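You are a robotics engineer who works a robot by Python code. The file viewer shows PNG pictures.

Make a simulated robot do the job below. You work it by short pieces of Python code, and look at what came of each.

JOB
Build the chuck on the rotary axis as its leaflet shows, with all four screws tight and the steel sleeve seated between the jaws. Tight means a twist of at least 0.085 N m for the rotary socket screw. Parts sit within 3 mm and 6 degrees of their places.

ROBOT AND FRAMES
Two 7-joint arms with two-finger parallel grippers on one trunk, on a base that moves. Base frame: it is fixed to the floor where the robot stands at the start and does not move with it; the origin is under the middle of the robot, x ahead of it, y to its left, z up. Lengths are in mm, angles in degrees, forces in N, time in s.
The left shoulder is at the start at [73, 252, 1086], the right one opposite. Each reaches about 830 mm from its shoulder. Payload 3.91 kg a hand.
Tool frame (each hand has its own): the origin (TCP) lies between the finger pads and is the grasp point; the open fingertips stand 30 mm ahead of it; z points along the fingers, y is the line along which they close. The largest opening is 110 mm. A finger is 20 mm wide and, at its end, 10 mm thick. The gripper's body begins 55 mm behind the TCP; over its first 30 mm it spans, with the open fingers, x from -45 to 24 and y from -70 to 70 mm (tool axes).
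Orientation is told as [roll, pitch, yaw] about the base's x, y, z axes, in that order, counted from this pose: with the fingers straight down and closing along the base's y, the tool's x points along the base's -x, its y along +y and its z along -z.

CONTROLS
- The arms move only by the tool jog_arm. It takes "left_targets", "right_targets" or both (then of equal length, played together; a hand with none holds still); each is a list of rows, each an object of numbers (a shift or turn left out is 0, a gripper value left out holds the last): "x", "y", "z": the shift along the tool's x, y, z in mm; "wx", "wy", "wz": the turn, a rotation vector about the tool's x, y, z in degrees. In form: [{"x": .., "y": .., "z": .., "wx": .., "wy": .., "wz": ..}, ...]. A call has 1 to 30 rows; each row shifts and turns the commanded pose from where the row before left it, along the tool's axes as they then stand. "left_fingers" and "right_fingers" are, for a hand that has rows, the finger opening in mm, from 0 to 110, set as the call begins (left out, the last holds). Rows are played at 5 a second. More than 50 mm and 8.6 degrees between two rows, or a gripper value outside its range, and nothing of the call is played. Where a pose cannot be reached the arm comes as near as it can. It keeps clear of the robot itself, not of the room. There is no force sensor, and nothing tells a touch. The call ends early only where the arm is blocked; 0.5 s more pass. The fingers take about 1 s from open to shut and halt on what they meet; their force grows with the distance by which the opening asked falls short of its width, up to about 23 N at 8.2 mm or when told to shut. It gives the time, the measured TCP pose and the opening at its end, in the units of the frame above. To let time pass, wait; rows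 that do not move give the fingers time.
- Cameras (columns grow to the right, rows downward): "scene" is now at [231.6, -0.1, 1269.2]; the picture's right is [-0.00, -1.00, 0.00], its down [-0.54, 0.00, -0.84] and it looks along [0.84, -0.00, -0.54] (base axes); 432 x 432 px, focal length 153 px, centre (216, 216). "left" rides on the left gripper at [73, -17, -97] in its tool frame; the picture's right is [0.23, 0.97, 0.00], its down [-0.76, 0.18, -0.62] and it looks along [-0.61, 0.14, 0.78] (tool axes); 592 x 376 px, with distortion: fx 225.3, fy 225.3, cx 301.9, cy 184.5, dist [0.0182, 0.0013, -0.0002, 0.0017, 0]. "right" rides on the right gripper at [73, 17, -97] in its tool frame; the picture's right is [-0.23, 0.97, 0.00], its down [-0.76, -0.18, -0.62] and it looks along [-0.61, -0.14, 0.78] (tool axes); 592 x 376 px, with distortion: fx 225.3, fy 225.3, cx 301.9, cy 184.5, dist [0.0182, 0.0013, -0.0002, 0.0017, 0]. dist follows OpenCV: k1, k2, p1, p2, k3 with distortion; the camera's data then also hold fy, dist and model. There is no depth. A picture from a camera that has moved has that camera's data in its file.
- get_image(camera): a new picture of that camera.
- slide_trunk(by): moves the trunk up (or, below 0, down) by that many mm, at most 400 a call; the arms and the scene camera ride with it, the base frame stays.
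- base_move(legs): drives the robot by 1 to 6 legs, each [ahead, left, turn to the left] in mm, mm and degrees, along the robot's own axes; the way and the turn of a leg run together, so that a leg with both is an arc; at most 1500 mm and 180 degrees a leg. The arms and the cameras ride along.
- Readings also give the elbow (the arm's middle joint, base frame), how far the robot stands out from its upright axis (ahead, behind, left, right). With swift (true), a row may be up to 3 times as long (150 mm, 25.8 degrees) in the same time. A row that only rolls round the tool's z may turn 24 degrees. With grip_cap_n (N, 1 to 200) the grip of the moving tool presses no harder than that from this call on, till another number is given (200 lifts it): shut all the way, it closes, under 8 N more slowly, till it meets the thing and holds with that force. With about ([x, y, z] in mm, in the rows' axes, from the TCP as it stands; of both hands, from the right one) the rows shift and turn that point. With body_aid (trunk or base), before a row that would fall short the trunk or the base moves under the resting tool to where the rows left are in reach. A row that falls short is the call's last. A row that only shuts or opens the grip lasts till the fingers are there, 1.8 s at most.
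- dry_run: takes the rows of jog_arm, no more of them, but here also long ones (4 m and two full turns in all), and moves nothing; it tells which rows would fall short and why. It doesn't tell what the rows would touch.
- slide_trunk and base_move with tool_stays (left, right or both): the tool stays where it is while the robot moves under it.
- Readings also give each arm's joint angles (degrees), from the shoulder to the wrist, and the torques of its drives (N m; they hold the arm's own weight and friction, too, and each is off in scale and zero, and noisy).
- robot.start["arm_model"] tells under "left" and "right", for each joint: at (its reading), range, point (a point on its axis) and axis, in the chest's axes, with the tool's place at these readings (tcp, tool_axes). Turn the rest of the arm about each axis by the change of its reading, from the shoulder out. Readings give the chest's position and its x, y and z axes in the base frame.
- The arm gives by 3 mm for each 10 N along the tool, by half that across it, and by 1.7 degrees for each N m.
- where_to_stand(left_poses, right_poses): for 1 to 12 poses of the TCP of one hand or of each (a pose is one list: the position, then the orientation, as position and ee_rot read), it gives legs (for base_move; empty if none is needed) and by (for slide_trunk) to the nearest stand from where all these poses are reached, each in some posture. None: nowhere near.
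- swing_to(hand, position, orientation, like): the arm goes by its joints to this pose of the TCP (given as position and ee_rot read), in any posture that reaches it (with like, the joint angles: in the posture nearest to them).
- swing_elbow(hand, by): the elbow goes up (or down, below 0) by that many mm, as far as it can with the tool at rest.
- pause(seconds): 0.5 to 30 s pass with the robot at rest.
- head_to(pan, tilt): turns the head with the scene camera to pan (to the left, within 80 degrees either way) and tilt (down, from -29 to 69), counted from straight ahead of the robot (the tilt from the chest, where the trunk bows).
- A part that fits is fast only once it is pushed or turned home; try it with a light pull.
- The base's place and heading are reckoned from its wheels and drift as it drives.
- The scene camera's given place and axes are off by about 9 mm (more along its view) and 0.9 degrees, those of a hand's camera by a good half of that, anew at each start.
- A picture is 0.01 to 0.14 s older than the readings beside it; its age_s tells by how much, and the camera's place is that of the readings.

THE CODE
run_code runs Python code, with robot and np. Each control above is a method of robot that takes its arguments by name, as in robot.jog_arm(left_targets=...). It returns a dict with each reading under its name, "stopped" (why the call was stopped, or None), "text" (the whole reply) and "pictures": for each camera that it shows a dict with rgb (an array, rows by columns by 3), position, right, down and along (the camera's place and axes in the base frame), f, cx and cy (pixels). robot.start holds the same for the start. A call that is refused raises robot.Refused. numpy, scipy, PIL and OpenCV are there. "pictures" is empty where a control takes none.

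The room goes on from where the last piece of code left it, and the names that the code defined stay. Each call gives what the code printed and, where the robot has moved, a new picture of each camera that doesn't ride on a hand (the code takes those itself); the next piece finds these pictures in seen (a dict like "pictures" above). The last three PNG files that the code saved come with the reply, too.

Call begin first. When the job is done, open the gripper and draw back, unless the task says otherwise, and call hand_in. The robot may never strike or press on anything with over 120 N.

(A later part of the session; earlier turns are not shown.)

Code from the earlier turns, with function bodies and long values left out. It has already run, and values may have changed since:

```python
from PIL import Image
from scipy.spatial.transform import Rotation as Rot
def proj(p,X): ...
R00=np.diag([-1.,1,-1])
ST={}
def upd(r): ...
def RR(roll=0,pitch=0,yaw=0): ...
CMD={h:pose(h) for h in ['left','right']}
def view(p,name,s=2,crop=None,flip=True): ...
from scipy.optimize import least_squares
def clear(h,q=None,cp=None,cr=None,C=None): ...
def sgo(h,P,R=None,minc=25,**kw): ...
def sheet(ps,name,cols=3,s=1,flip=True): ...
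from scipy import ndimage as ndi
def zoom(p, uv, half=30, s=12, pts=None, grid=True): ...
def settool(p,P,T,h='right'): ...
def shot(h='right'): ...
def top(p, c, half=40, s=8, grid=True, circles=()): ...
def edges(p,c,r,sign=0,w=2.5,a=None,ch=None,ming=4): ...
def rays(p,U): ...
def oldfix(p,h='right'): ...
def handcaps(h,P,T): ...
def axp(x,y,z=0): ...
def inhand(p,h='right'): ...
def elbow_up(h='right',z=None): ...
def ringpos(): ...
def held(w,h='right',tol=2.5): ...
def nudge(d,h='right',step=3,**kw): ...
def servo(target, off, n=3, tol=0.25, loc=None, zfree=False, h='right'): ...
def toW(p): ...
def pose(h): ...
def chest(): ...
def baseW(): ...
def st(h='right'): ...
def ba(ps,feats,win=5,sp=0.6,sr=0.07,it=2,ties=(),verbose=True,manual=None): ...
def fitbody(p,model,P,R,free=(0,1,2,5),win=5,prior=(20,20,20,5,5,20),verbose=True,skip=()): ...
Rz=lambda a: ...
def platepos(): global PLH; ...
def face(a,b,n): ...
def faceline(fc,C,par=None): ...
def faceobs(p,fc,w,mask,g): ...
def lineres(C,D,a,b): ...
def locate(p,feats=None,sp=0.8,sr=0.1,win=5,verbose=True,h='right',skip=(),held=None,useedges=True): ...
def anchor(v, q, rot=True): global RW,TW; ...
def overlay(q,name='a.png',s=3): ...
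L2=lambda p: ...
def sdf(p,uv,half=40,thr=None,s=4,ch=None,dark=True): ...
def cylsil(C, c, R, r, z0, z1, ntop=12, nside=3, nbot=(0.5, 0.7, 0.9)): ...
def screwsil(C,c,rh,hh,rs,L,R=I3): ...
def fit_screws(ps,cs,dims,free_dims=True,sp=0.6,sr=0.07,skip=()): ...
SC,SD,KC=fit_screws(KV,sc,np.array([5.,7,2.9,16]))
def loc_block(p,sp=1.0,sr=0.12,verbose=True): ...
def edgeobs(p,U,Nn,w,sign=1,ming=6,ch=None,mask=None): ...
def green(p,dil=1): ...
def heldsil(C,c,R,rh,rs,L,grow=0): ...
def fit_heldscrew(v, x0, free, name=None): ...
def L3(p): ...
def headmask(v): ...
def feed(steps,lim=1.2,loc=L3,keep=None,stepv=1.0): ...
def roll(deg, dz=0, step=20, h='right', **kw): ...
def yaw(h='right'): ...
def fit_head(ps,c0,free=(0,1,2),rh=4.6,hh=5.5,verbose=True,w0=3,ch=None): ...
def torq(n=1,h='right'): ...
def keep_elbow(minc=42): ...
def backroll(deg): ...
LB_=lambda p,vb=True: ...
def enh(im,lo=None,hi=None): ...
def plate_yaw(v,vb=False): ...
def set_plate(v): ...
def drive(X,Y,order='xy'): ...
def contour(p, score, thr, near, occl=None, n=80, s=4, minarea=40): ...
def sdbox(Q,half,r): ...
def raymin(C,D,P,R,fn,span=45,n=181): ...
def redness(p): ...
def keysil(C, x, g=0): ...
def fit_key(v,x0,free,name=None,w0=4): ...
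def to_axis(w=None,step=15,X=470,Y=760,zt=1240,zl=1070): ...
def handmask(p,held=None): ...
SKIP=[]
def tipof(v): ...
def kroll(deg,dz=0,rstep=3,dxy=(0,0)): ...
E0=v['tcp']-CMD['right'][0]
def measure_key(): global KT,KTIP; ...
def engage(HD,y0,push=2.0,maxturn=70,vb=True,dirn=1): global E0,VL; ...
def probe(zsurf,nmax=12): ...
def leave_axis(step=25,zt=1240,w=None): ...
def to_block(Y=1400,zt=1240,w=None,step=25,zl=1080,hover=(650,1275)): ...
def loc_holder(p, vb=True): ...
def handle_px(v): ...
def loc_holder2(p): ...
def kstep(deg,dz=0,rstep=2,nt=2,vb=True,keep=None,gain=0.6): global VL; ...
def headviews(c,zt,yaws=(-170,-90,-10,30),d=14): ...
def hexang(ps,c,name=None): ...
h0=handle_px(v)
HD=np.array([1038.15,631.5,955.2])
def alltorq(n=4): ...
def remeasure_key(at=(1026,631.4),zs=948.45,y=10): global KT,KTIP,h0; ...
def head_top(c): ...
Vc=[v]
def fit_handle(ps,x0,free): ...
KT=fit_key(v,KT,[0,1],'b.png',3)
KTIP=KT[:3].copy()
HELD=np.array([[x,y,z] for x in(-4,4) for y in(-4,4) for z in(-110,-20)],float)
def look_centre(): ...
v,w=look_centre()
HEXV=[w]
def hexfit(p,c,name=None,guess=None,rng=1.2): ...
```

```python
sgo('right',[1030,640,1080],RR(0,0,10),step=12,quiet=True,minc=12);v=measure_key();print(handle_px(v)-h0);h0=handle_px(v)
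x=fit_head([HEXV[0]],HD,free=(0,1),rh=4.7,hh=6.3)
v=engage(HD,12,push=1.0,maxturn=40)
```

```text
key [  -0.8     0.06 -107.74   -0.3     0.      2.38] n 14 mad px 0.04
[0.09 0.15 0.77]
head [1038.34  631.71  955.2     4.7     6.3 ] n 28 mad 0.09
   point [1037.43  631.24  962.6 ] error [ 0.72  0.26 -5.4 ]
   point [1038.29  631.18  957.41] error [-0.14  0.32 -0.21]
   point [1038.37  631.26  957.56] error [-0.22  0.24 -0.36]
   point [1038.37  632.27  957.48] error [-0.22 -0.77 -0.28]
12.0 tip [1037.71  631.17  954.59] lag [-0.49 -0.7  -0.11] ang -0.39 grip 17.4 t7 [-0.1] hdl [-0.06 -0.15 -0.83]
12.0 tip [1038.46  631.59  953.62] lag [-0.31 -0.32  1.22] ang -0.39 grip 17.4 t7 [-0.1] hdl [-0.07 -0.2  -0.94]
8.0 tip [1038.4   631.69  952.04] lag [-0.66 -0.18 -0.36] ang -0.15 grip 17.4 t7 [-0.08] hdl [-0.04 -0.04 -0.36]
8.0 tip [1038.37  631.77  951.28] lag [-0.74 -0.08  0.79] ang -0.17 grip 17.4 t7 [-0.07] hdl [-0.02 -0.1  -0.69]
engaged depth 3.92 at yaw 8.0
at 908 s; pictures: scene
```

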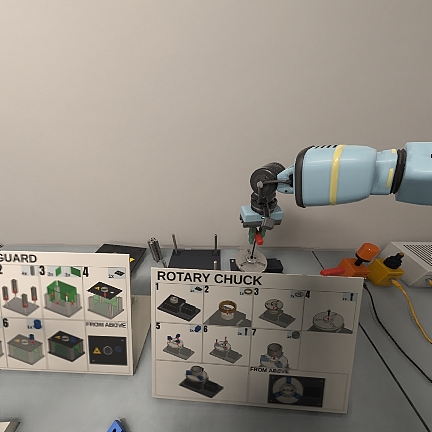

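```python
upd(robot.jog_arm(right_targets=[{'x':0}]*3,grip_cap_n=7))
v,t=kstep(0,0,nt=4)
for i in range(16):
    v,t=kstep(2.5,nt=3)
    d=handle_px(v)-h0
    if abs(t.mean()+0.1)>0.13 or np.abs(d[:2]).max()>2.5 or abs(ST['right_grip_width']-17.5)>1.2 or tipof(v)[2]>952.6: break
view(v,'a.png',2)
```

```text
8.0 tip [1038.    631.89  951.27] lag [-0.53  0.14  0.77] ang -0.15 grip 17.4 t7 [-0.09 -0.08 -0.1  -0.09] hdl [ 0.08 -0.07 -0.41]
5.5 tip [1038.08  631.91  951.19] lag [-0.73  0.3   0.7 ] ang 0.11 grip 17.4 t7 [-0.06 -0.11 -0.11] hdl [0.08 0.01 0.12]
3.0 tip [1038.03  632.28  951.22] lag [-1.08 -0.03  0.73] ang -0.17 grip 17.4 t7 [-0.09 -0.1  -0.1 ] hdl [0.05 0.07 0.34]
0.5 tip [1037.48  632.42  951.06] lag [-0.66  0.69  0.56] ang -0.02 grip 17.8 t7 [-0.13 -0.12 -0.07] hdl [0.05 0.07 0.19]
-2.0 tip [1037.53  632.44  950.98] lag [-0.83  0.85  0.48] ang -0.26 grip 17.8 t7 [-0.07 -0.07 -0.11] hdl [0.01 0.16 1.05]
-4.5 tip [1037.75  632.58  950.98] lag [-0.39  0.45  0.48] ang -0.06 grip 17.8 t7 [-0.06 -0.1  -0.12] hdl [-0.01  0.18  1.78]
-7.0 tip [1037.75  632.79  950.98] lag [-0.61  0.77  0.48] ang -0.09 grip 17.8 t7 [-0.07 -0.11 -0.11] hdl [-0.01  0.22  1.76]
-9.5 tip [1037.82  632.73  950.93] lag [-0.85  1.06  0.43] ang -0.28 grip 17.8 t7 [-0.06 -0.11 -0.09] hdl [-0.1   0.22  2.34]
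-12.0 tip [1037.97  632.68  950.88] lag [-0.57  0.72  0.38] ang -0.01 grip 17.8 t7 [-0.08 -0.09 -0.08] hdl [-0.16  0.18  2.07]
-14.5 tip [1038.05  633.88  951.29] lag [-0.51  1.93  0.79] ang -0.15 grip 17.6 t7 [-0.09 -0.1  -0.12] hdl [-1.13  1.89  3.84]
-17.0 tip [1038.84  633.69  951.25] lag [0.15 1.34 0.75] ang 0.09 grip 17.6 t7 [-0.09 -0.08 -0.09] hdl [-1.31  1.91  3.96]
-19.5 tip [1039.09  634.26  951.33] lag [0.01 2.03 0.83] ang -0.34 grip 17.6 t7 [-0.07 -0.07 -0.09] hdl [-1.4   1.93  4.01]
-22.0 tip [1038.48  633.7   951.01] lag [-0.21  1.18  0.51] ang -0.11 grip 17.7 t7 [-0.11 -0.09 -0.11] hdl [-1.49  1.9   3.77]
-24.5 tip [1038.57  633.93  951.06] lag [-0.51  1.46  0.56] ang 0.18 grip 17.7 t7 [-0.07 -0.1  -0.11] hdl [-1.67  1.9   3.07]
-27.0 tip [1038.55  634.2   950.92] lag [-0.04  1.81  0.42] ang -0.19 grip 17.7 t7 [-0.07 -0.09 -0.05] hdl [-1.7   1.93  3.76]
-29.5 tip [1038.5   633.82  950.86] lag [-0.25  1.32  0.36] ang -0.01 grip 17.7 t7 [-0.06 -0.13 -0.1 ] hdl [-1.88  1.82  2.68]
-32.0 tip [1038.48  633.69  950.99] lag [-0.47  0.97  0.48] ang -0.2 grip 17.7 t7 [-0.07 -0.08 -0.11] hdl [-1.91  1.86  2.63]
at 937 s; pictures: scene, a.png
```

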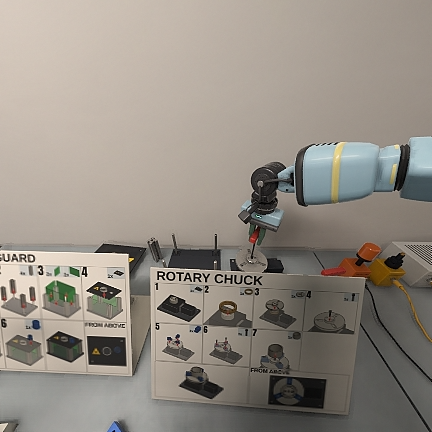

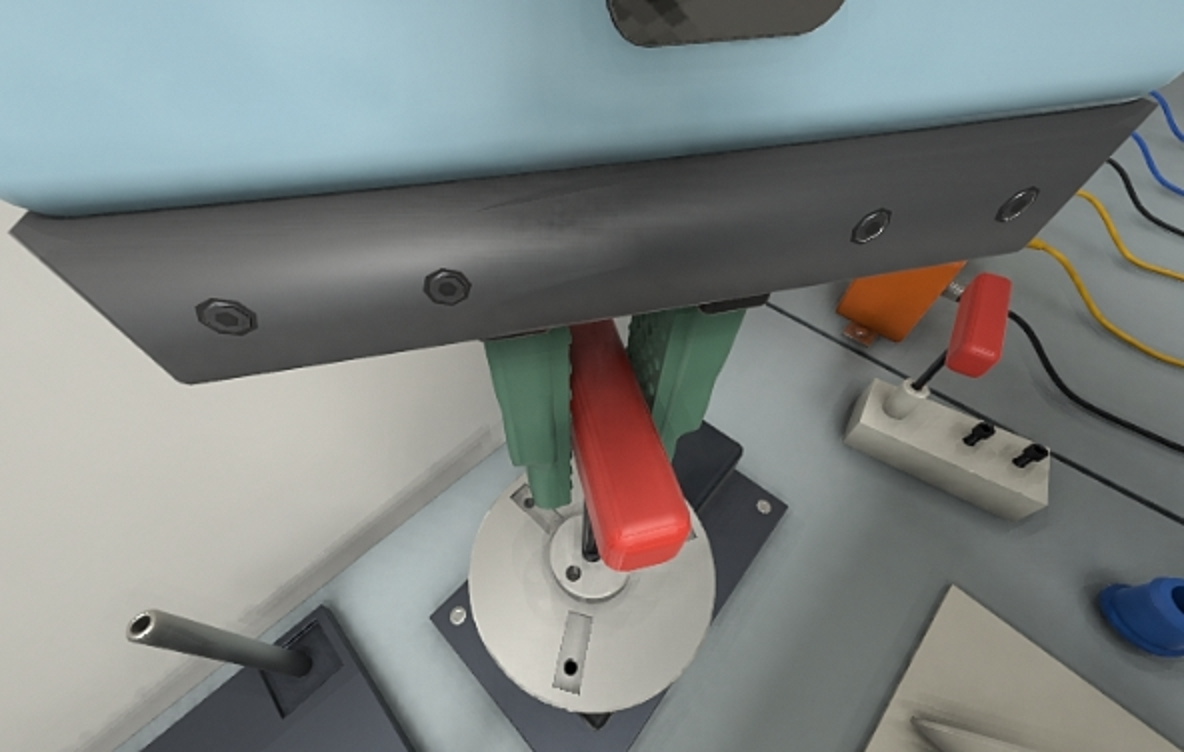

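```python
def handle_in(v,x0=None,free=(0,2,4,5),vb=True):
    hv=inhand(v);hv['rgb']=np.array(v['rgb']).astype('u1');x=np.array([0,0,2,0,0,0,37.1,8.43,9.24,4.45] if x0 is None else x0,float)+1e-3;free=list(free)
    m=green(hv,2);yy,xx=np.mgrid[:376,:592];m|=yy>226-(xx-180)*0.165
    D=rays(hv,contour(hv,redness(hv),55,(278,128),occl=m,n=150));C=hv['position'];x0=x.copy()
    def f(y):
        z=x.copy();z[free]=y;R=Rot.from_rotvec(z[3:6],degrees=True).as_matrix()
        return np.r_[raymin(C,D,z[:3],R,lambda Q:sdbox(Q,z[6:9],z[9]),45,361),(y-x0[free])*0.03]
    s=least_squares(f,x[free],loss='soft_l1',f_scale=0.2,x_scale=1,diff_step=None,jac='3-point');x[free]=s.x
    if vb: print('handle',x[:6],'mad',np.median(np.abs(s.fun)).round(3),len(D))
    return x
xa=handle_in(HEXV[0],free=(0,1,2,4,5));xb=handle_in(v,xa)
ims=[zoom(dict(p,rgb=np.array(p['rgb']).astype('u1')),(280,135),(45,55),7,grid=True) for p in (HEXV[0],v)];sheet(ims,'a.png',2)
```

```text
handle [-2.28 -0.7  -1.14  0.   10.76 -2.39] mad 0.099 150
handle [-2.12 -0.69  2.54  0.    9.16 -1.79] mad 0.131 150
at 937 s; pictures: a.png
```

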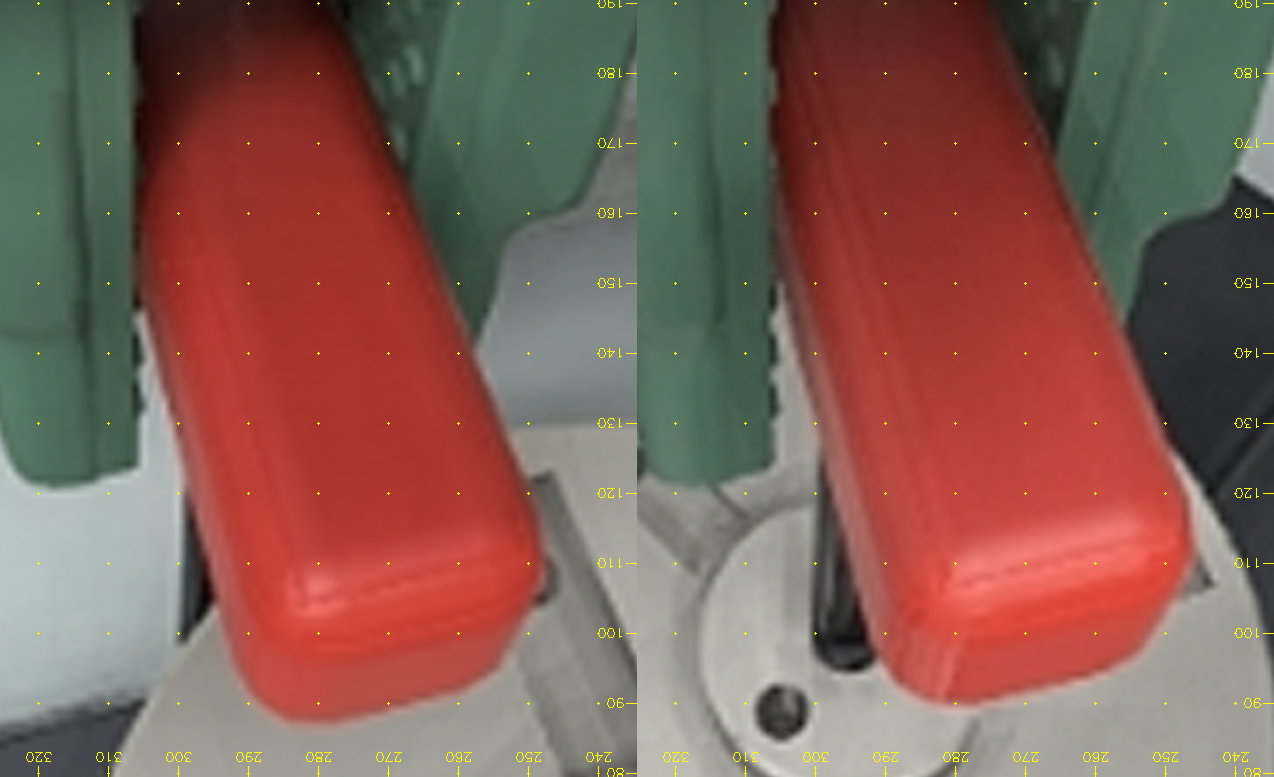

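```python
upd(robot.jog_arm(right_targets=[{'x':0}]*6,grip_cap_n=200));print(ST['right_grip_width'])
nudge([0,0,14],step=2);held(17.4)
KTIP[2]+=2.5;KT[2]+=2.5;remeasure_key()
v,w=look_centre();HEXV.append(w);hexfit(w,HD)
sheet([enh(top(p,HD,7,40,grid=False)) for p in HEXV[-2:]],'b.png',2,flip=False)
```

```text
17.0
   point [1025.27  633.32  963.19] error [  0.73  -1.92 -11.74]
   point [1025.28  631.5   951.77] error [ 0.72 -0.1  -0.32]
[1057.   1055.55 1055.37 1054.19 1052.73 1052.79 1052.36 1052.37 1052.35]
key [   1.76    0.1  -103.9     0.08    0.      2.38] n 19 mad px 0.06
   point [1097.77  662.63 1075.44] error [  0.23  -0.63 -15.44]
   point [1097.42  662.91 1060.33] error [ 0.58 -0.91 -0.33]
[1098.53  663.25  995.17] [0.1  0.11 0.16 0.04 0.06 0.03] [(15, 'wrist', 'wall'), (18, 'body', 'wall'), (18, 'neck', 'wall'), (19, 'fore2', 'wall')]
hex corner dir 54, offset [0.2 0. ] err 0.10 (worst 0.20)
at 956 s; pictures: scene, b.png
```

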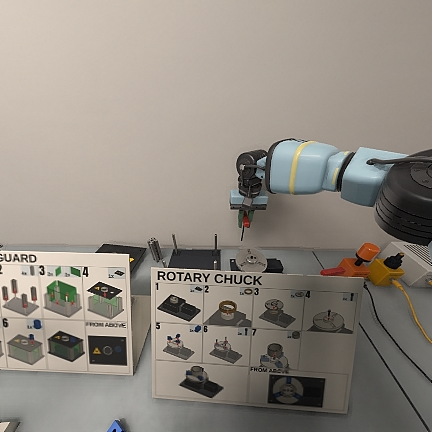

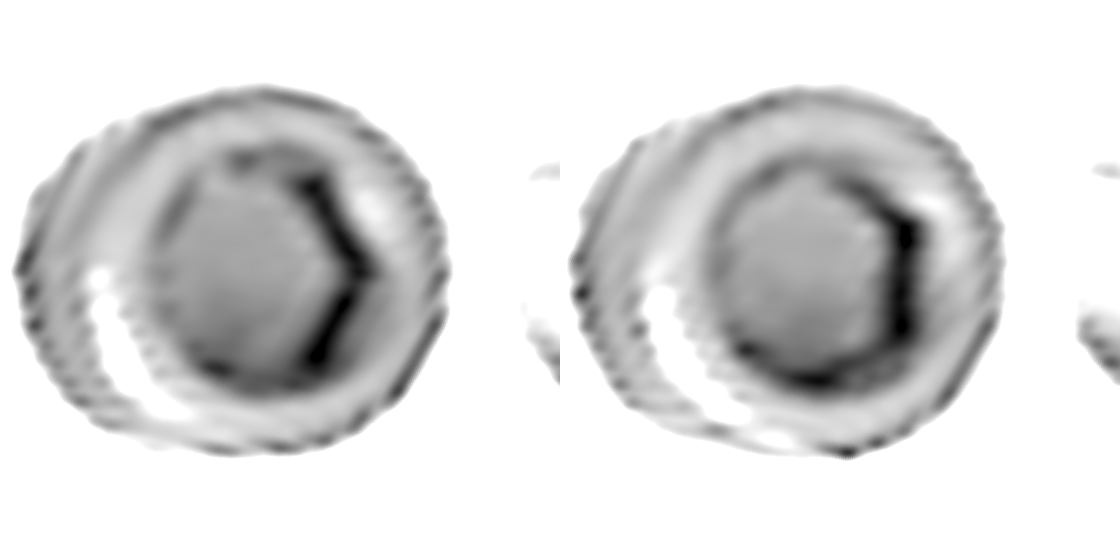

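```python
HD=np.array([1038.3,631.6,955.2])
def tipdown(HD,y0,push=1.0):
    global E0,VL,h0
    R2=RR(0,0,y0)
    sgo('right',HD+[0,0,12]-R2@R00@KTIP,R2,step=10,quiet=True,minc=12);keep_elbow()
    v=servo(HD+[0,0,2.0],KTIP,5,loc=L3,tol=0.3);E0=v['tcp']-CMD['right'][0];VL=v;h0=handle_px(v)
    v,t=kstep(0,HD[2]-0.5-tipof(v)[2],nt=1,keep=HD)
    v,t=kstep(0,-1.2-push,nt=1,keep=HD);return v
v=tipdown(HD,4,1.0)
for i in range(4): v,t=kstep(5,nt=1,keep=HD)
nudge([0,0,10],step=2);v=L3(shot());print(handle_px(v)-h0)
v,w=look_centre();HEXV.append(w);hexfit(w,HD)
sheet([enh(top(p,HD,7,40,grid=False)) for p in HEXV[-2:]],'b.png',2,flip=False)
```

```text
point [1037.78  633.06  969.12] error [  0.52  -1.46 -11.92]
   point [1038.41  631.75  956.59] error [-0.11 -0.15  0.61]
4.0 tip [1038.63  631.28  954.14] lag [ 0.37 -0.41 -0.55] ang -0.2 grip 17.0 t7 [-0.1] hdl [ 0.   -0.01  0.38]
4.0 tip [1038.57  631.47  953.57] lag [ 0.49 -0.46  1.07] ang -0.17 grip 17.0 t7 [-0.05] hdl [-0.03 -0.04 -0.03]
-1.0 tip [1038.54  631.53  953.66] lag [ 0.47 -0.2   1.16] ang -0.02 grip 17.0 t7 [-0.11] hdl [-0.1  -0.02  0.83]
-6.0 tip [1038.55  631.6   953.56] lag [0.69 0.07 1.06] ang -0.27 grip 17.0 t7 [-0.08] hdl [-0.12 -0.01  2.09]
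-11.0 tip [1038.52  631.8   953.46] lag [ 0.34 -0.03  0.95] ang 0.08 grip 17.0 t7 [-0.08] hdl [-0.22 -0.04  2.39]
-16.0 tip [1038.48  631.78  953.53] lag [0.35 0.15 1.02] ang -0.43 grip 17.0 t7 [-0.1] hdl [-0.3  -0.04  2.38]
[-0.3  -0.09  2.69]
   point [1097.12  663.2  1075.59] error [  0.88  -1.2  -15.59]
   point [1096.73  661.46 1060.71] error [ 1.27  0.54 -0.71]
[1098.68  662.47  994.26] [0.1  0.1  0.16 0.04 0.07 0.03] [(15, 'wrist', 'wall'), (18, 'body', 'wall'), (19, 'fore2', 'wall'), (19, 'neck', 'wall')]
hex corner dir 54, offset [ 0.1 -0.2] err 0.23 (worst 0.29)
at 972 s; pictures: scene, b.png
```

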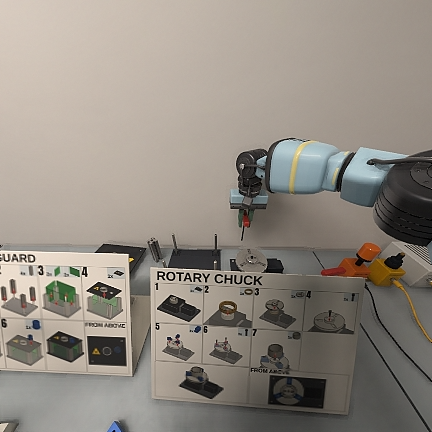

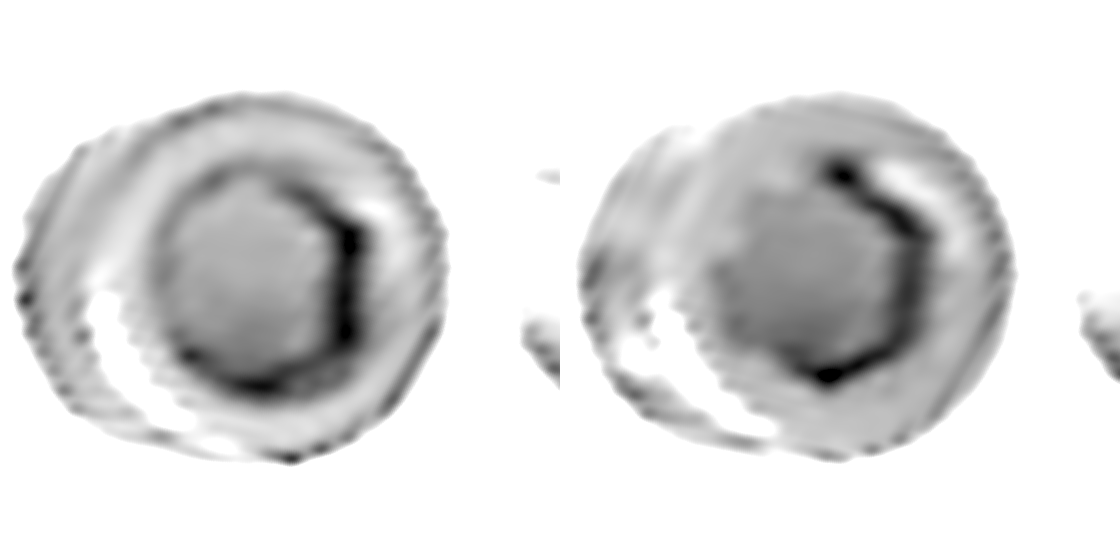

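```python
def kq(deg,dz=0,nt=1,keep=None,vb=True):
    global VL
    dxy=(0,0) if keep is None else np.clip(0.5*(keep[:2]-tipof(VL)[:2]),-0.4,0.4)
    kroll(deg,dz,3,dxy);t=torq(nt);q7=ST['right_joint angles'][6];v=L3(shot());VL=v;d=handle_px(v)-h0
    if vb: print('%.1f'%yaw(),'tip',tipof(v)-HD,'grip',ST['right_grip_width'],'q7',q7,'t7',t,'hdl',d[:2])
    return v,t,d
v=tipdown(HD,24,0.3)
v,t,d=kq(0,HD[2]-3.3-tipof(v)[2]);dl=d
for i in range(18):
    v,t,d=kq(1,nt=2)
    if abs(t.mean()+0.09)>0.12 or np.abs(d-dl)[:2].max()>0.5 or tipof(v)[2]>953.0: break
    dl=d
```

```text
point [1037.03  633.4   967.42] error [  1.27  -1.8  -10.22]
   point [1039.5   631.27  957.61] error [-1.2   0.33 -0.41]
   point [1038.05  631.35  957.31] error [ 0.25  0.25 -0.11]
   point [1038.03  631.31  957.46] error [ 0.27  0.29 -0.26]
   point [1038.68  632.1   957.16] error [-0.38 -0.5   0.04]
24.0 tip [1038.74  631.83  955.03] lag [ 0.24 -0.05  0.32] ang -0.41 grip 17.0 t7 [-0.1] hdl [-0.08 -0.22 -0.64]
24.0 tip [1037.97  631.81  953.14] lag [-0.49  0.05 -0.07] ang -0.45 grip 17.0 t7 [-0.11] hdl [-0.08 -0.16 -0.43]
24.0 tip [-0.23  0.1  -3.43] grip 17.0 q7 -151.6 t7 [-0.12] hdl [-0.11 -0.27]
23.0 tip [-0.27 -0.02 -3.63] grip 17.0 q7 -151.2 t7 [-0.09 -0.07] hdl [-0.06 -0.13]
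22.0 tip [-0.27  0.02 -2.95] grip 17.0 q7 -149.9 t7 [-0.13 -0.1 ] hdl [ 0.01 -0.02]
21.0 tip [-0.25 -0.05 -2.51] grip 17.0 q7 -149.4 t7 [-0.11 -0.07] hdl [0.04 0.12]
20.0 tip [-0.31  0.02 -2.54] grip 17.0 q7 -148.6 t7 [-0.13 -0.1 ] hdl [-0.09 -0.19]
19.0 tip [-0.24  0.08 -2.81] grip 17.0 q7 -147.6 t7 [-0.07 -0.12] hdl [0.13 0.21]
18.0 tip [-0.12  0.04 -3.07] grip 17.0 q7 -146.6 t7 [-0.08 -0.08] hdl [0.08 0.2 ]
17.0 tip [-0.18  0.03 -2.85] grip 17.0 q7 -145.7 t7 [-0.04 -0.11] hdl [0.12 0.23]
16.0 tip [-0.15  0.08 -3.08] grip 17.0 q7 -144.7 t7 [-0.1  -0.08] hdl [0.13 0.34]
15.0 tip [-0.15  0.   -2.98] grip 17.0 q7 -143.7 t7 [-0.08 -0.13] hdl [0.13 0.36]
14.0 tip [-0.13  0.01 -2.93] grip 17.0 q7 -142.8 t7 [-0.09 -0.11] hdl [0.16 0.34]
13.0 tip [-0.11  0.01 -2.83] grip 17.0 q7 -141.9 t7 [-0.11 -0.12] hdl [0.15 0.39]
12.0 tip [-0.17 -0.04 -2.64] grip 17.0 q7 -140.7 t7 [-0.07 -0.07] hdl [0.12 0.4 ]
11.0 tip [-0.14  0.05 -2.73] grip 17.0 q7 -139.8 t7 [-0.07 -0.08] hdl [0.15 0.41]
10.0 tip [-0.11  0.02 -2.82] grip 17.0 q7 -138.8 t7 [-0.04 -0.09] hdl [0.12 0.38]
9.0 tip [-0.1   0.08 -2.8 ] grip 17.0 q7 -137.8 t7 [-0.08 -0.1 ] hdl [0.11 0.43]
8.0 tip [-0.13  0.01 -2.74] grip 17.0 q7 -136.9 t7 [-0.07 -0.14] hdl [0.12 0.4 ]
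7.0 tip [-0.13  0.05 -2.78] grip 17.0 q7 -135.9 t7 [-0.08 -0.09] hdl [0.04 0.45]
6.0 tip [-0.11  0.01 -2.85] grip 17.0 q7 -134.9 t7 [-0.07 -0.11] hdl [0.09 0.4 ]
at 996 s; pictures: scene
```

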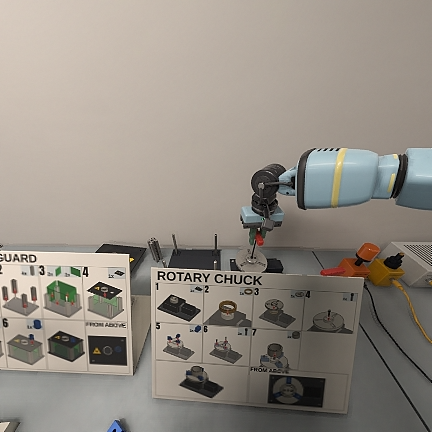

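```python
nudge([0,0,12],step=1.5);v=L3(shot());print(handle_px(v)-h0)
v,w=look_centre();HEXV.append(w);hexfit(w,HD)
sheet([enh(top(p,HD,7,40,grid=False)) for p in HEXV[-3:]],'b.png',3,flip=False)
```

```text
[0.07 0.39 1.4 ]
   point [1097.5   663.09 1076.59] error [  0.5   -1.09 -16.59]
   point [1098.01  662.   1059.59] error [-0.01  0.    0.41]
[1098.32  661.18  994.51] [0.3  0.27 0.24 0.1  0.11 0.05] [(14, 'wrist', 'wall'), (18, 'body', 'wall'), (18, 'fore2', 'wall'), (18, 'neck', 'wall')]
hex corner dir 42, offset [-0.3  0.5] err 0.22 (worst 0.25)
at 1006 s; pictures: scene, b.png
```

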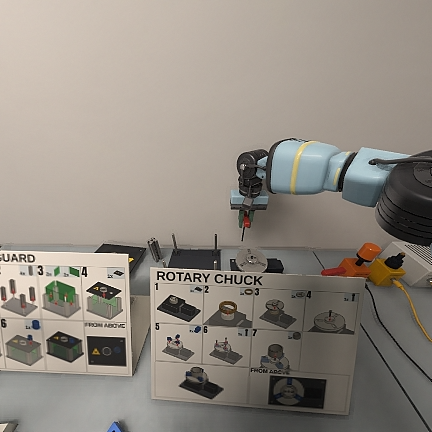

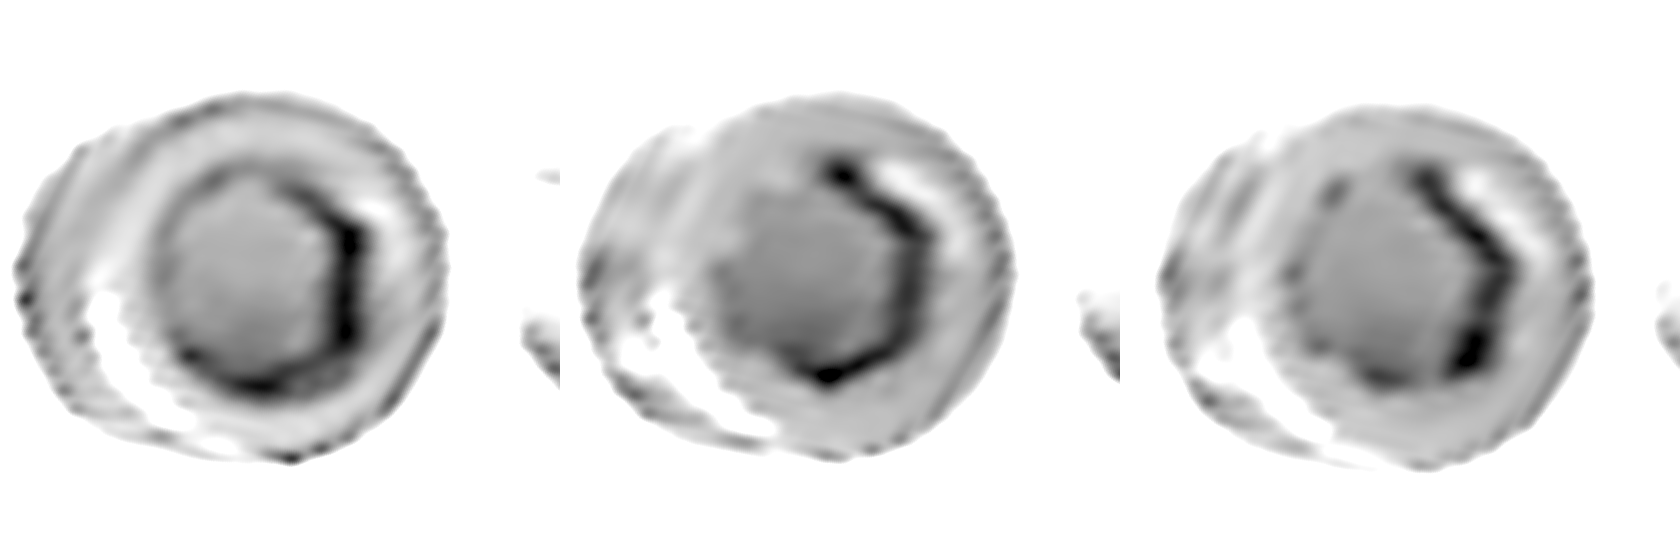

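```python
v=tipdown(HD,11,0.3)
v,t,d=kq(0,HD[2]-3.3-tipof(v)[2]);dl=d
for i in range(45):
    v,t,d=kq(1,nt=1)
    if abs(t.mean()+0.09)>0.09 or np.abs(d-dl)[:2].max()>0.5 or tipof(v)[2]>953.0: break
    dl=d
print(torq(5))
```

```text
point [1037.17  632.78  967.78] error [  1.13  -1.18 -10.58]
   point [1039.57  631.59  957.43] error [-1.27  0.01 -0.23]
   point [1037.4   631.66  957.28] error [ 0.9  -0.06 -0.08]
   point [1038.64  631.43  957.22] error [-0.34  0.17 -0.02]
   point [1038.59  631.59  957.1 ] error [-0.29  0.01  0.1 ]
11.0 tip [1037.5   631.83  955.26] lag [-0.94  0.24  0.56] ang -0.16 grip 17.0 t7 [-0.13] hdl [ 0.03  0.05 -0.21]
11.0 tip [1037.96  631.85  953.54] lag [-1.01  0.43  0.34] ang -0.19 grip 17.0 t7 [-0.09] hdl [ 0.02  0.01 -0.12]
11.0 tip [-0.23  0.09 -2.82] grip 17.0 q7 -140.1 t7 [-0.09] hdl [-0.01  0.01]
10.0 tip [-0.18 -0.02 -3.4 ] grip 17.0 q7 -139.1 t7 [-0.08] hdl [0.03 0.04]
9.0 tip [-0.15 -0.04 -3.77] grip 17.0 q7 -138.1 t7 [-0.09] hdl [-0.04  0.03]
8.0 tip [-0.13 -0.01 -2.97] grip 17.0 q7 -137.1 t7 [-0.09] hdl [0.01 0.05]
7.0 tip [-0.11 -0.   -3.17] grip 17.0 q7 -136.1 t7 [-0.06] hdl [-0.01  0.04]
6.0 tip [-0.13  0.05 -3.15] grip 17.0 q7 -135.4 t7 [-0.07] hdl [-0.03  0.02]
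5.0 tip [-0.1   0.08 -3.23] grip 17.0 q7 -134.3 t7 [-0.04] hdl [-0.04  0.05]
4.0 tip [-0.11 -0.06 -3.2 ] grip 17.0 q7 -133.4 t7 [-0.08] hdl [-0.05  0.05]
3.0 tip [-0.14 -0.02 -3.09] grip 17.0 q7 -132.4 t7 [-0.05] hdl [-0.08  0.01]
2.0 tip [-0.09 -0.   -3.28] grip 17.0 q7 -131.4 t7 [-0.07] hdl [-0.07  0.03]
1.0 tip [-0.06  0.02 -3.35] grip 17.0 q7 -130.4 t7 [-0.06] hdl [-0.09  0.05]
-0.0 tip [-0.06 -0.01 -3.27] grip 17.0 q7 -129.4 t7 [-0.07] hdl [-0.13  0.04]
-1.0 tip [-0.09  0.02 -3.19] grip 17.0 q7 -128.4 t7 [-0.08] hdl [-0.12  0.05]
-2.0 tip [-0.08  0.02 -3.29] grip 17.0 q7 -127.4 t7 [-0.08] hdl [-0.17  0.04]
-3.0 tip [-0.04  0.01 -3.24] grip 17.0 q7 -126.4 t7 [-0.04] hdl [-0.11  0.04]
-4.0 tip [-0.04  0.05 -3.36] grip 17.0 q7 -125.3 t7 [-0.07] hdl [-0.19  0.03]
-5.0 tip [-0.07  0.05 -3.19] grip 17.0 q7 -124.3 t7 [-0.08] hdl [-0.23 -0.01]
-6.0 tip [-0.04  0.06 -3.26] grip 17.0 q7 -123.3 t7 [-0.08] hdl [-0.22  0.02]
-7.0 tip [-0.01  0.03 -3.44] grip 17.0 q7 -122.3 t7 [-0.08] hdl [-0.25  0.02]
-8.0 tip [-0.07  0.04 -3.36] grip 17.0 q7 -121.5 t7 [-0.07] hdl [-0.2   0.03]
-9.0 tip [-0.03  0.04 -3.42] grip 17.0 q7 -120.5 t7 [-0.09] hdl [-0.21  0.02]
-10.0 tip [-0.02 -0.06 -3.23] grip 17.0 q7 -119.8 t7 [-0.08] hdl [-0.24  0.03]
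-11.0 tip [ 0.02 -0.03 -3.33] grip 17.0 q7 -118.8 t7 [-0.08] hdl [-0.28  0.03]
-12.0 tip [-0.01 -0.01 -3.29] grip 17.0 q7 -117.9 t7 [-0.05] hdl [-0.35  0.  ]
-13.0 tip [ 0.   -0.07 -3.28] grip 17.0 q7 -116.8 t7 [-0.08] hdl [-0.32 -0.01]
-14.0 tip [-0.01 -0.04 -3.26] grip 17.0 q7 -116.0 t7 [-0.05] hdl [-0.34 -0.03]
-15.0 tip [-0.09 -0.19 -3.29] grip 17.0 q7 -115.0 t7 [-0.05] hdl [-0.36  0.  ]
-16.0 tip [-0.04 -0.23 -3.37] grip 17.0 q7 -114.1 t7 [-0.07] hdl [-0.37 -0.01]
-17.0 tip [-0.07 -0.22 -3.24] grip 17.0 q7 -113.2 t7 [-0.08] hdl [-0.39 -0.  ]
-18.0 tip [-0.04 -0.22 -3.29] grip 17.0 q7 -112.0 t7 [-0.07] hdl [-0.41  0.02]
-19.0 tip [-0.06 -0.21 -3.25] grip 17.0 q7 -111.2 t7 [-0.08] hdl [-0.46 -0.  ]
-20.0 tip [-0.01 -0.27 -3.3 ] grip 17.0 q7 -110.2 t7 [-0.03] hdl [-0.49 -0.02]
-21.0 tip [ 0.02 -0.27 -3.22] grip 17.0 q7 -109.3 t7 [-0.08] hdl [-0.53 -0.05]
-22.0 tip [-0.02 -0.31 -3.96] grip 17.0 q7 -108.5 t7 [-0.08] hdl [-0.6  -0.07]
-23.0 tip [ 0.   -0.29 -3.62] grip 17.0 q7 -107.7 t7 [-0.11] hdl [-0.61 -0.06]
-24.0 tip [-0.05 -0.3  -3.64] grip 17.0 q7 -106.7 t7 [-0.07] hdl [-0.65 -0.06]
-25.0 tip [-0.06 -0.31 -3.59] grip 17.0 q7 -105.7 t7 [-0.07] hdl [-0.7  -0.08]
-26.0 tip [-0.02 -0.34 -3.63] grip 17.0 q7 -104.7 t7 [-0.1] hdl [-0.69 -0.1 ]
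-27.0 tip [-0.06 -0.27 -3.59] grip 17.0 q7 -103.7 t7 [-0.07] hdl [-0.73 -0.1 ]
-28.0 tip [-0.   -0.29 -3.69] grip 17.0 q7 -102.7 t7 [-0.08] hdl [-0.81 -0.17]
-29.0 tip [-0.03 -0.29 -3.68] grip 17.0 q7 -101.9 t7 [-0.08] hdl [-0.87 -0.18]
-30.0 tip [ 0.01 -0.29 -3.73] grip 17.0 q7 -100.8 t7 [-0.11] hdl [-0.8 -0.1]
-31.0 tip [-0.02 -0.3  -3.69] grip 17.0 q7 -100.0 t7 [-0.08] hdl [-0.9  -0.15]
-32.0 tip [-0.01 -0.32 -3.73] grip 17.0 q7 -98.9 t7 [-0.08] hdl [-0.86 -0.13]
-33.0 tip [-0.01 -0.31 -3.63] grip 17.0 q7 -98.1 t7 [-0.08] hdl [-1.04 -0.2 ]
-34.0 tip [ 0.02 -0.37 -3.66] grip 17.0 q7 -97.0 t7 [-0.09] hdl [-0.95 -0.14]
[-0.09 -0.08 -0.08 -0.09 -0.11]
at 1034 s; pictures: scene
```

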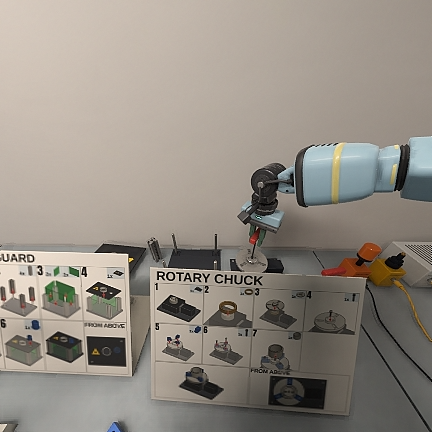

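```python
LOG=[]
def run_down(n,step=3,zk=-3.2,tlim=0.09,every=3):
    global dl
    for i in range(n):
        dz=np.clip(0.4*(HD[2]+zk-tipof(VL)[2]),-0.25,0.25)
        v,t,d=kq(step,dz,nt=1,keep=HD,vb=False);LOG.append((yaw(),t.mean(),*d,*(tipof(v)-HD)))
        stop=abs(t.mean()+0.09)>tlim or np.abs(d-dl)[:2].max()>0.6 or tipof(v)[2]>HD[2]+zk+1.2
        if stop or i%every==every-1: print('%.1f'%yaw(),'tip',tipof(v)-HD,'grip',ST['right_grip_width'],'t7',np.array([l[1] for l in LOG[-every:]]),'hdl',d[:2],clear('right')[0])
        dl=d
        if stop: break
    return v
v=run_down(36);print(torq(4));view(v,'a.png',2)
```

```text
-43.0 tip [-0.04 -0.36 -3.62] grip 17.0 t7 [-0.07 -0.09 -0.09] hdl [-1.18 -0.18] (49, 'body', 'wall')
-52.0 tip [-0.03 -0.22 -4.17] grip 17.0 t7 [-0.11 -0.08 -0.13] hdl [-1.34 -0.11] (47, 'body', 'wall')
-61.0 tip [ 0.02 -0.17 -2.56] grip 17.0 t7 [-0.06 -0.07 -0.12] hdl [-1.65 -0.01] (46, 'body', 'wall')
-64.0 tip [-0.42 -0.05 -5.63] grip 17.2 t7 [-0.07 -0.12 -0.15] hdl [-2.04  0.62] (45, 'body', 'wall')
[-0.15 -0.06 -0.09 -0.08]
at 1040 s; pictures: scene, a.png
```

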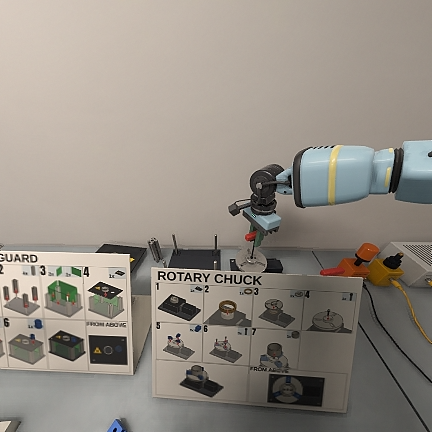

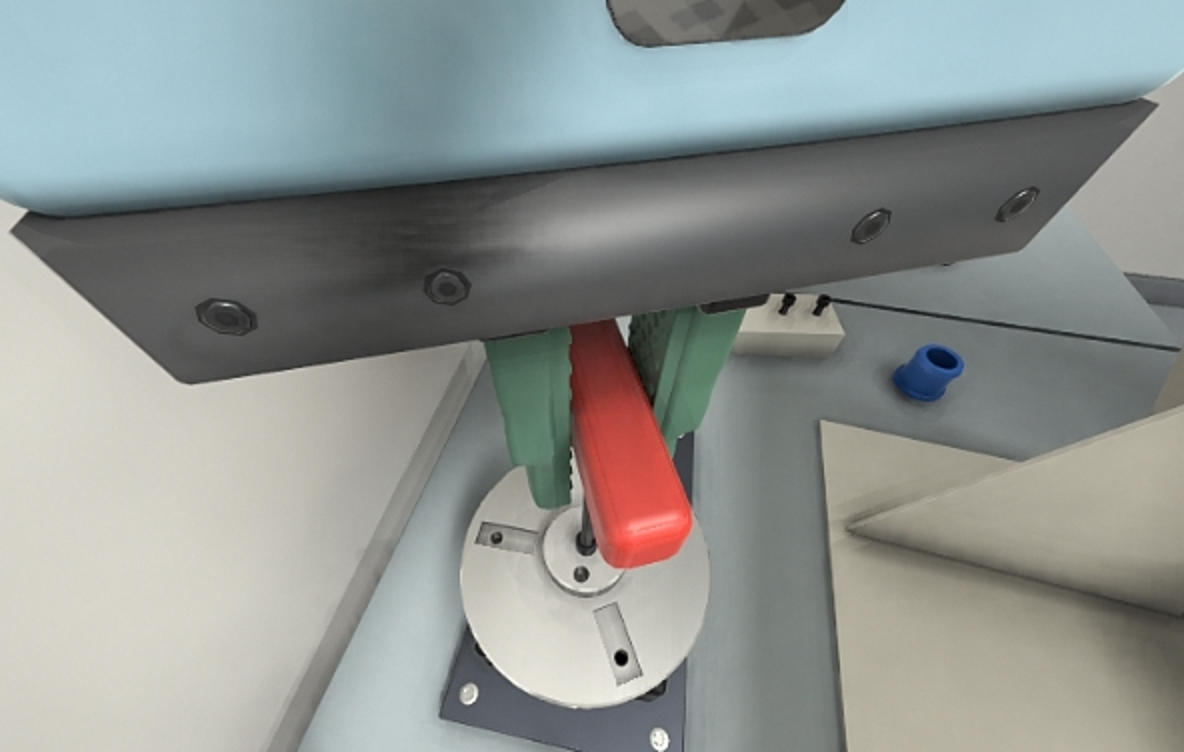

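```python
print(np.array(LOG).round(2))
for i in range(3):
    p=shot();v=locate(p,sp=1.5,sr=0.12,win=4,verbose=True);print(p['tcp'],CMD['right'][0],E0)
print(ST['chest position'],ST['right_elbow'],ST['right_joint angles'],ST['right_joint torques'])
xb=handle_in(v,xa);xc=handle_in(HEXV[-1],xa)
Image.fromarray(zoom(v,proj(v,HD)[0],(25,25),14,grid=False)[::-1,::-1]).save('b.png')
```

```text
[[-37.    -0.07  -1.04  -0.14   1.84  -0.06  -0.34  -3.64]
 [-40.    -0.09  -1.04  -0.17   2.74  -0.01  -0.4   -3.59]
 [-43.    -0.09  -1.18  -0.18   2.41  -0.04  -0.36  -3.62]
 [-46.    -0.11  -1.36  -0.14   1.89  -0.05  -0.37  -3.33]
 [-49.    -0.08  -1.22  -0.1    3.19  -0.13  -0.3   -3.24]
 [-52.    -0.13  -1.34  -0.11   3.16  -0.03  -0.22  -4.17]
 [-55.    -0.06  -1.29  -0.07   3.53   0.    -0.21  -2.71]
 [-58.    -0.07  -1.41  -0.08   3.16  -0.03  -0.24  -2.79]
 [-61.    -0.12  -1.65  -0.01   2.19   0.02  -0.17  -2.56]
 [-64.    -0.15  -2.04   0.62   3.62  -0.42  -0.05  -5.63]]
locate ['fl', 'bl', 'S', 'h1', 'h3'] edges [13, 6, 7] corr [ 1.61  0.87 -0.09 -0.05  0.07  0.  ] sd [0.22 0.27 0.39] maxres 0.1 tcp [1037.62  632.81 1055.82] tcp-cmd [-0.7  -0.63  0.77]
[1036.01  631.94 1055.91] [1038.32  633.44 1055.05] [-0.11  0.7   0.8 ]
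locate ['fl', 'bl', 'S', 'h1', 'h3'] edges [13, 6, 7] corr [ 1.6   0.87 -0.07 -0.05  0.06  0.01] sd [0.22 0.26 0.39] maxres 0.12 tcp [1037.61  632.81 1055.85] tcp-cmd [-0.71 -0.62  0.79]
[1036.01  631.94 1055.91] [1038.32  633.44 1055.05] [-0.11  0.7   0.8 ]
locate ['fl', 'bl', 'S', 'h1', 'h3'] edges [13, 6, 7] corr [ 1.6   0.88 -0.06 -0.05  0.06  0.01] sd [0.22 0.26 0.39] maxres 0.1 tcp [1037.61  632.82 1055.85] tcp-cmd [-0.71 -0.62  0.8 ]
[1036.01  631.94 1055.91] [1038.32  633.44 1055.05] [-0.11  0.7   0.8 ]
[793.9, 398.3, 1213.4] [905.3, -53.2, 1334.5] [134.4, 18.3, -125.5, 79.9, -59.3, 70.5, -66.8] [17.63, -0.19, 6.43, -3.12, -0.05, -0.11, -0.08]
handle [-1.74 -0.69  6.35  0.    2.23 -0.94] mad 0.153 149
handle [-2.22 -0.69  2.32  0.   10.76 -2.64] mad 0.099 150
at 1040 s; pictures: b.png
```

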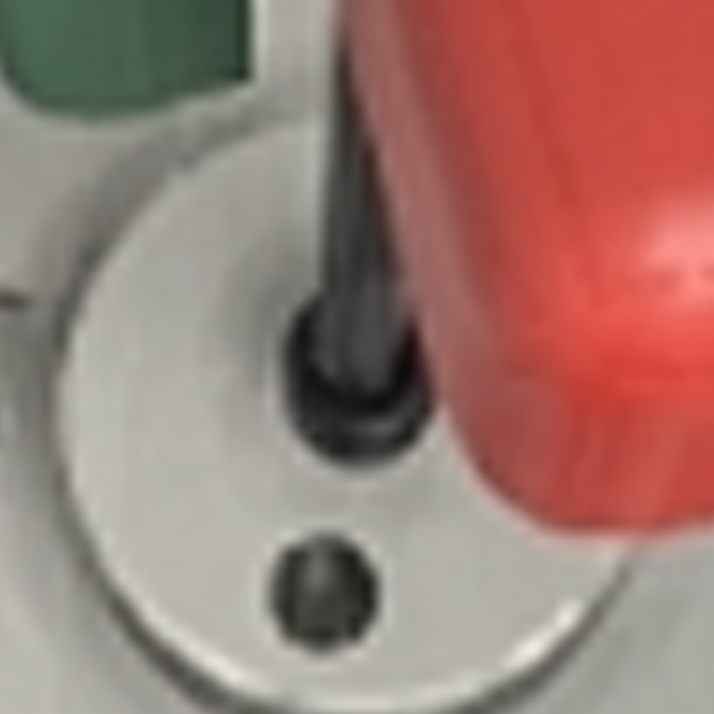

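```python
nudge([0,0,12],step=1.5);print(KTIP)
remeasure_key();z=head_top(HD)
v,w=look_centre();HEXV.append(w);hexfit(w,HD)
sheet([enh(top(p,HD,7,40,grid=False)) for p in HEXV[-2:]],'b.png',2,flip=False)
```

```text
[   1.76    0.1  -103.9 ]
   point [1026.2   631.87  962.4 ] error [ -0.2   -0.47 -10.95]
   point [1026.74  630.46  952.36] error [-0.74  0.94 -0.91]
[1056.28 1056.37 1054.51 1054.43 1053.36 1052.1  1052.05 1050.71 1050.67 1050.58]
key [   2.11    0.08 -102.13   -0.08    0.      2.38] n 19 mad px 0.08
   point [1022.78  637.54  962.54] error [10.92 -5.94 -5.04]
   point [1034.44  631.44  958.22] error [-0.74  0.16 -0.72]
   point [1033.05  631.7   957.6 ] error [ 0.65 -0.1  -0.1 ]
[1059.72 1058.34 1057.4  1057.18 1056.73 1056.74 1056.73]
head top 954.6038140260523
   point [1097.32  661.02 1076.49] error [  0.68   0.98 -16.49]
   point [1096.92  663.23 1059.99] error [ 1.08 -1.23  0.01]
[1097.16  661.85  994.53] [0.3  0.29 0.26 0.11 0.11 0.06] [(15, 'wrist', 'wall'), (19, 'body', 'wall'), (19, 'fore2', 'wall'), (19, 'neck', 'wall')]
hex corner dir 34, offset [-0.2 -0.5] err 0.22 (worst 0.27)
at 1065 s; pictures: scene, b.png
```

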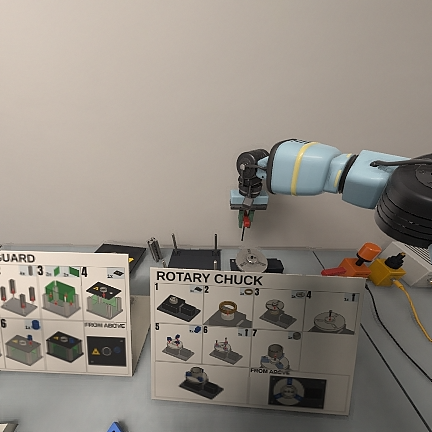

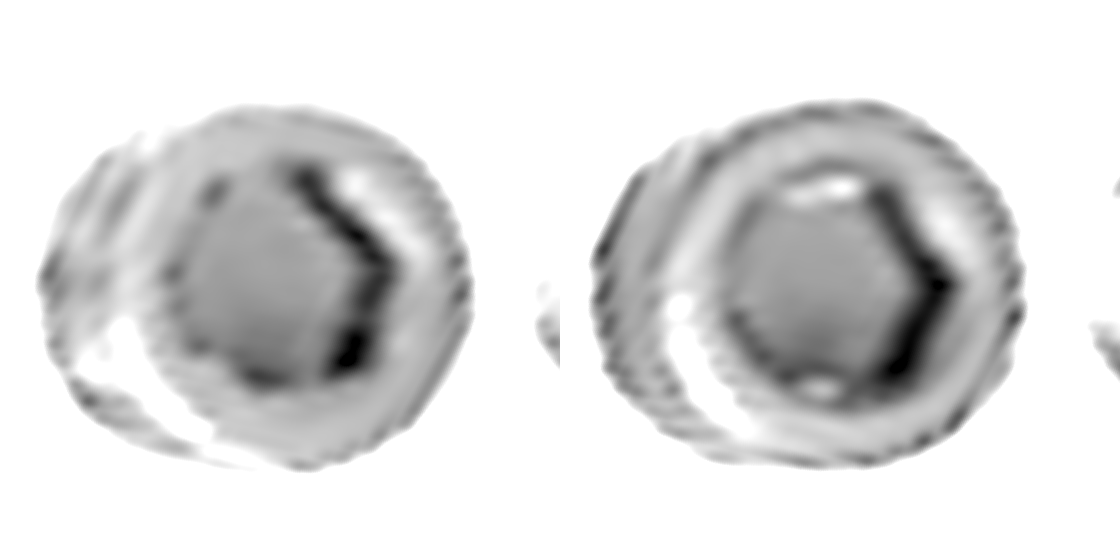

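```python
HD[2]=954.6
def fine(n,step=1,tlim=0.08,every=5,keep=None,dzs=0.0047):
    global dl,VL
    for i in range(n):
        dxy=(0,0) if keep is None else np.clip(0.3*(keep[:2]-tipof(VL)[:2]),-0.15,0.15)
        kroll(step,-dzs*step,3,dxy);t=ST['right_joint torques'][6];fz=pose('right')[0][2]+KTIP[2]-HD[2];el=ST['right_elbow'][2];cz=ST['chest position'][2]
        v=L3(shot());VL=v;d=handle_px(v)-h0;t=(t+ST['right_joint torques'][6])/2
        LOG.append((yaw(),t,*d,*(tipof(v)-HD),fz,el,cz))
        stop=abs(np.mean([l[1] for l in LOG[-2:]])+0.09)>tlim or abs(t+0.09)>1.5*tlim or np.abs(d-dl)[:2].max()>0.5 or tipof(v)[2]>HD[2]-2.6
        if stop or i%every==every-1: print('%.1f'%yaw(),'tip',tipof(v)-HD,'fz',np.array([l[8] for l in LOG[-every:]]),'grip',ST['right_grip_width'],'t7',np.array([l[1] for l in LOG[-every:]]),'hdl',d[:2],'el',el,cz)
        dl=d
        if stop: print('stop');break
    return v
LOG=[]
v=tipdown(HD,2,0.3)
v,t,d=kq(0,HD[2]-4.6-tipof(v)[2]);v,t,d=kq(0,0,nt=3);dl=d
v=fine(80);print(torq(4))
```

```text
point [1036.84  631.8   970.66] error [  1.46  -0.2  -14.06]
   point [1038.11  632.03  956.13] error [ 0.19 -0.43  0.47]
   point [1038.17  630.99  957.03] error [ 0.13  0.61 -0.43]
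   point [1038.73  632.16  955.43] error [-0.43 -0.56  1.17]
   point [1038.58  631.63  956.42] error [-0.28 -0.03  0.18]
2.0 tip [1038.5   631.18  953.69] lag [ 0.09 -0.64 -0.41] ang -0.01 grip 16.8 t7 [-0.08] hdl [-0.02 -0.01 -0.39]
2.0 tip [1039.02  631.33  954.47] lag [ 0.4  -0.68  1.86] ang -0.0 grip 16.8 t7 [-0.16] hdl [-0.05  0.06 -0.41]
2.0 tip [ 0.3   0.22 -3.87] grip 16.8 q7 -132.9 t7 [-0.12] hdl [-0.17  0.2 ]
2.0 tip [ 0.29  0.23 -3.88] grip 16.8 q7 -132.9 t7 [-0.08 -0.12 -0.11] hdl [-0.16  0.22]
-3.0 tip [ 0.31  0.23 -4.06] fz [-4.93 -4.93 -4.93 -4.93 -4.93] grip 16.8 t7 [-0.1  -0.08 -0.12 -0.06 -0.1 ] hdl [-0.2   0.24] el 1335.7 1214.5
-8.0 tip [ 0.29 -0.17 -3.93] fz [-4.03 -4.03 -4.03 -4.03 -4.03] grip 16.8 t7 [-0.11 -0.06 -0.07 -0.04 -0.09] hdl [-0.28  0.18] el 1328.8 1219.8
-13.0 tip [ 0.29 -0.2  -3.87] fz [-4.03 -4.03 -4.03 -4.03 -4.03] grip 16.8 t7 [-0.08 -0.07 -0.1  -0.08 -0.1 ] hdl [-0.45  0.09] el 1333.0 1219.8
-18.0 tip [ 0.29 -0.14 -3.99] fz [-4.13 -4.53 -4.63 -4.63 -4.63] grip 16.8 t7 [-0.06 -0.08 -0.06 -0.12 -0.06] hdl [-0.56  0.09] el 1334.4 1219.8
-23.0 tip [ 0.34 -0.23 -3.97] fz [-4.63 -4.63 -4.63 -6.13 -6.13] grip 16.8 t7 [-0.08 -0.1  -0.09 -0.06 -0.02] hdl [-0.72 -0.02] el 1334.0 1219.8
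-28.0 tip [ 0.35 -0.25 -3.95] fz [-6.13 -6.13 -6.13 -6.13 -6.13] grip 16.8 t7 [-0.08 -0.1  -0.06 -0.1  -0.07] hdl [-1.01 -0.03] el 1335.8 1219.8
-33.0 tip [ 0.14 -0.3  -3.99] fz [-6.13 -6.13 -6.13 -6.13 -6.13] grip 16.8 t7 [-0.08 -0.09 -0.09 -0.06 -0.08] hdl [-1.07 -0.08] el 1335.3 1211.7
-38.0 tip [ 0.12 -0.35 -4.01] fz [-6.13 -6.13 -6.13 -6.13 -5.33] grip 16.8 t7 [-0.05 -0.11 -0.13 -0.06 -0.08] hdl [-1.29 -0.07] el 1336.0 1211.7
-43.0 tip [ 0.18 -0.44 -4.16] fz [-3.93 -5.53 -4.93 -4.93 -4.93] grip 16.8 t7 [-0.03 -0.09 -0.06 -0.07 -0.07] hdl [-1.42 -0.1 ] el 1335.7 1214.9
-48.0 tip [ 0.09 -0.53 -4.07] fz [-5.43 -2.83 -2.83 -2.83 -2.83] grip 16.8 t7 [-0.08 -0.09 -0.08 -0.11 -0.1 ] hdl [-1.44 -0.07] el 1337.6 1214.7
-53.0 tip [-0.09 -0.58 -4.11] fz [-2.83 -2.83 -2.83 -2.83 -2.83] grip 16.8 t7 [-0.09 -0.09 -0.11 -0.1  -0.04] hdl [-1.44 -0.05] el 1337.7 1214.7
-58.0 tip [-0.16 -0.66 -4.11] fz [-2.83 -2.83 -2.83 -2.83 -2.83] grip 16.8 t7 [-0.14 -0.06 -0.05 -0.09 -0.1 ] hdl [-1.57 -0.07] el 1333.5 1215.9
-63.0 tip [-0.17 -0.72 -4.34] fz [-2.83 -5.43 -5.53 -5.43 -4.63] grip 16.8 t7 [-0.05 -0.09 -0.09 -0.1  -0.06] hdl [-1.61 -0.09] el 1335.5 1215.9
-68.0 tip [-0.32 -0.73 -4.02] fz [-5.23 -5.03 -5.03 -5.03 -5.03] grip 16.8 t7 [-0.07 -0.07 -0.05 -0.06 -0.13] hdl [-1.74 -0.11] el 1333.7 1214.1
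-73.0 tip [-0.31 -0.56 -3.78] fz [-5.03 -5.03 -5.03 -5.03 -5.03] grip 16.8 t7 [-0.09 -0.06 -0.09 -0.06 -0.08] hdl [-1.91 -0.21] el 1334.3 1214.2
-78.0 tip [-0.49 -0.64 -3.98] fz [-5.03 -5.03 -5.03 -5.03 -5.03] grip 16.8 t7 [-0.08 -0.08 -0.07 -0.07 -0.07] hdl [-1.98 -0.23] el 1337.4 1214.2
[-0.07 -0.1  -0.12 -0.09]
at 1115 s; pictures: scene
```

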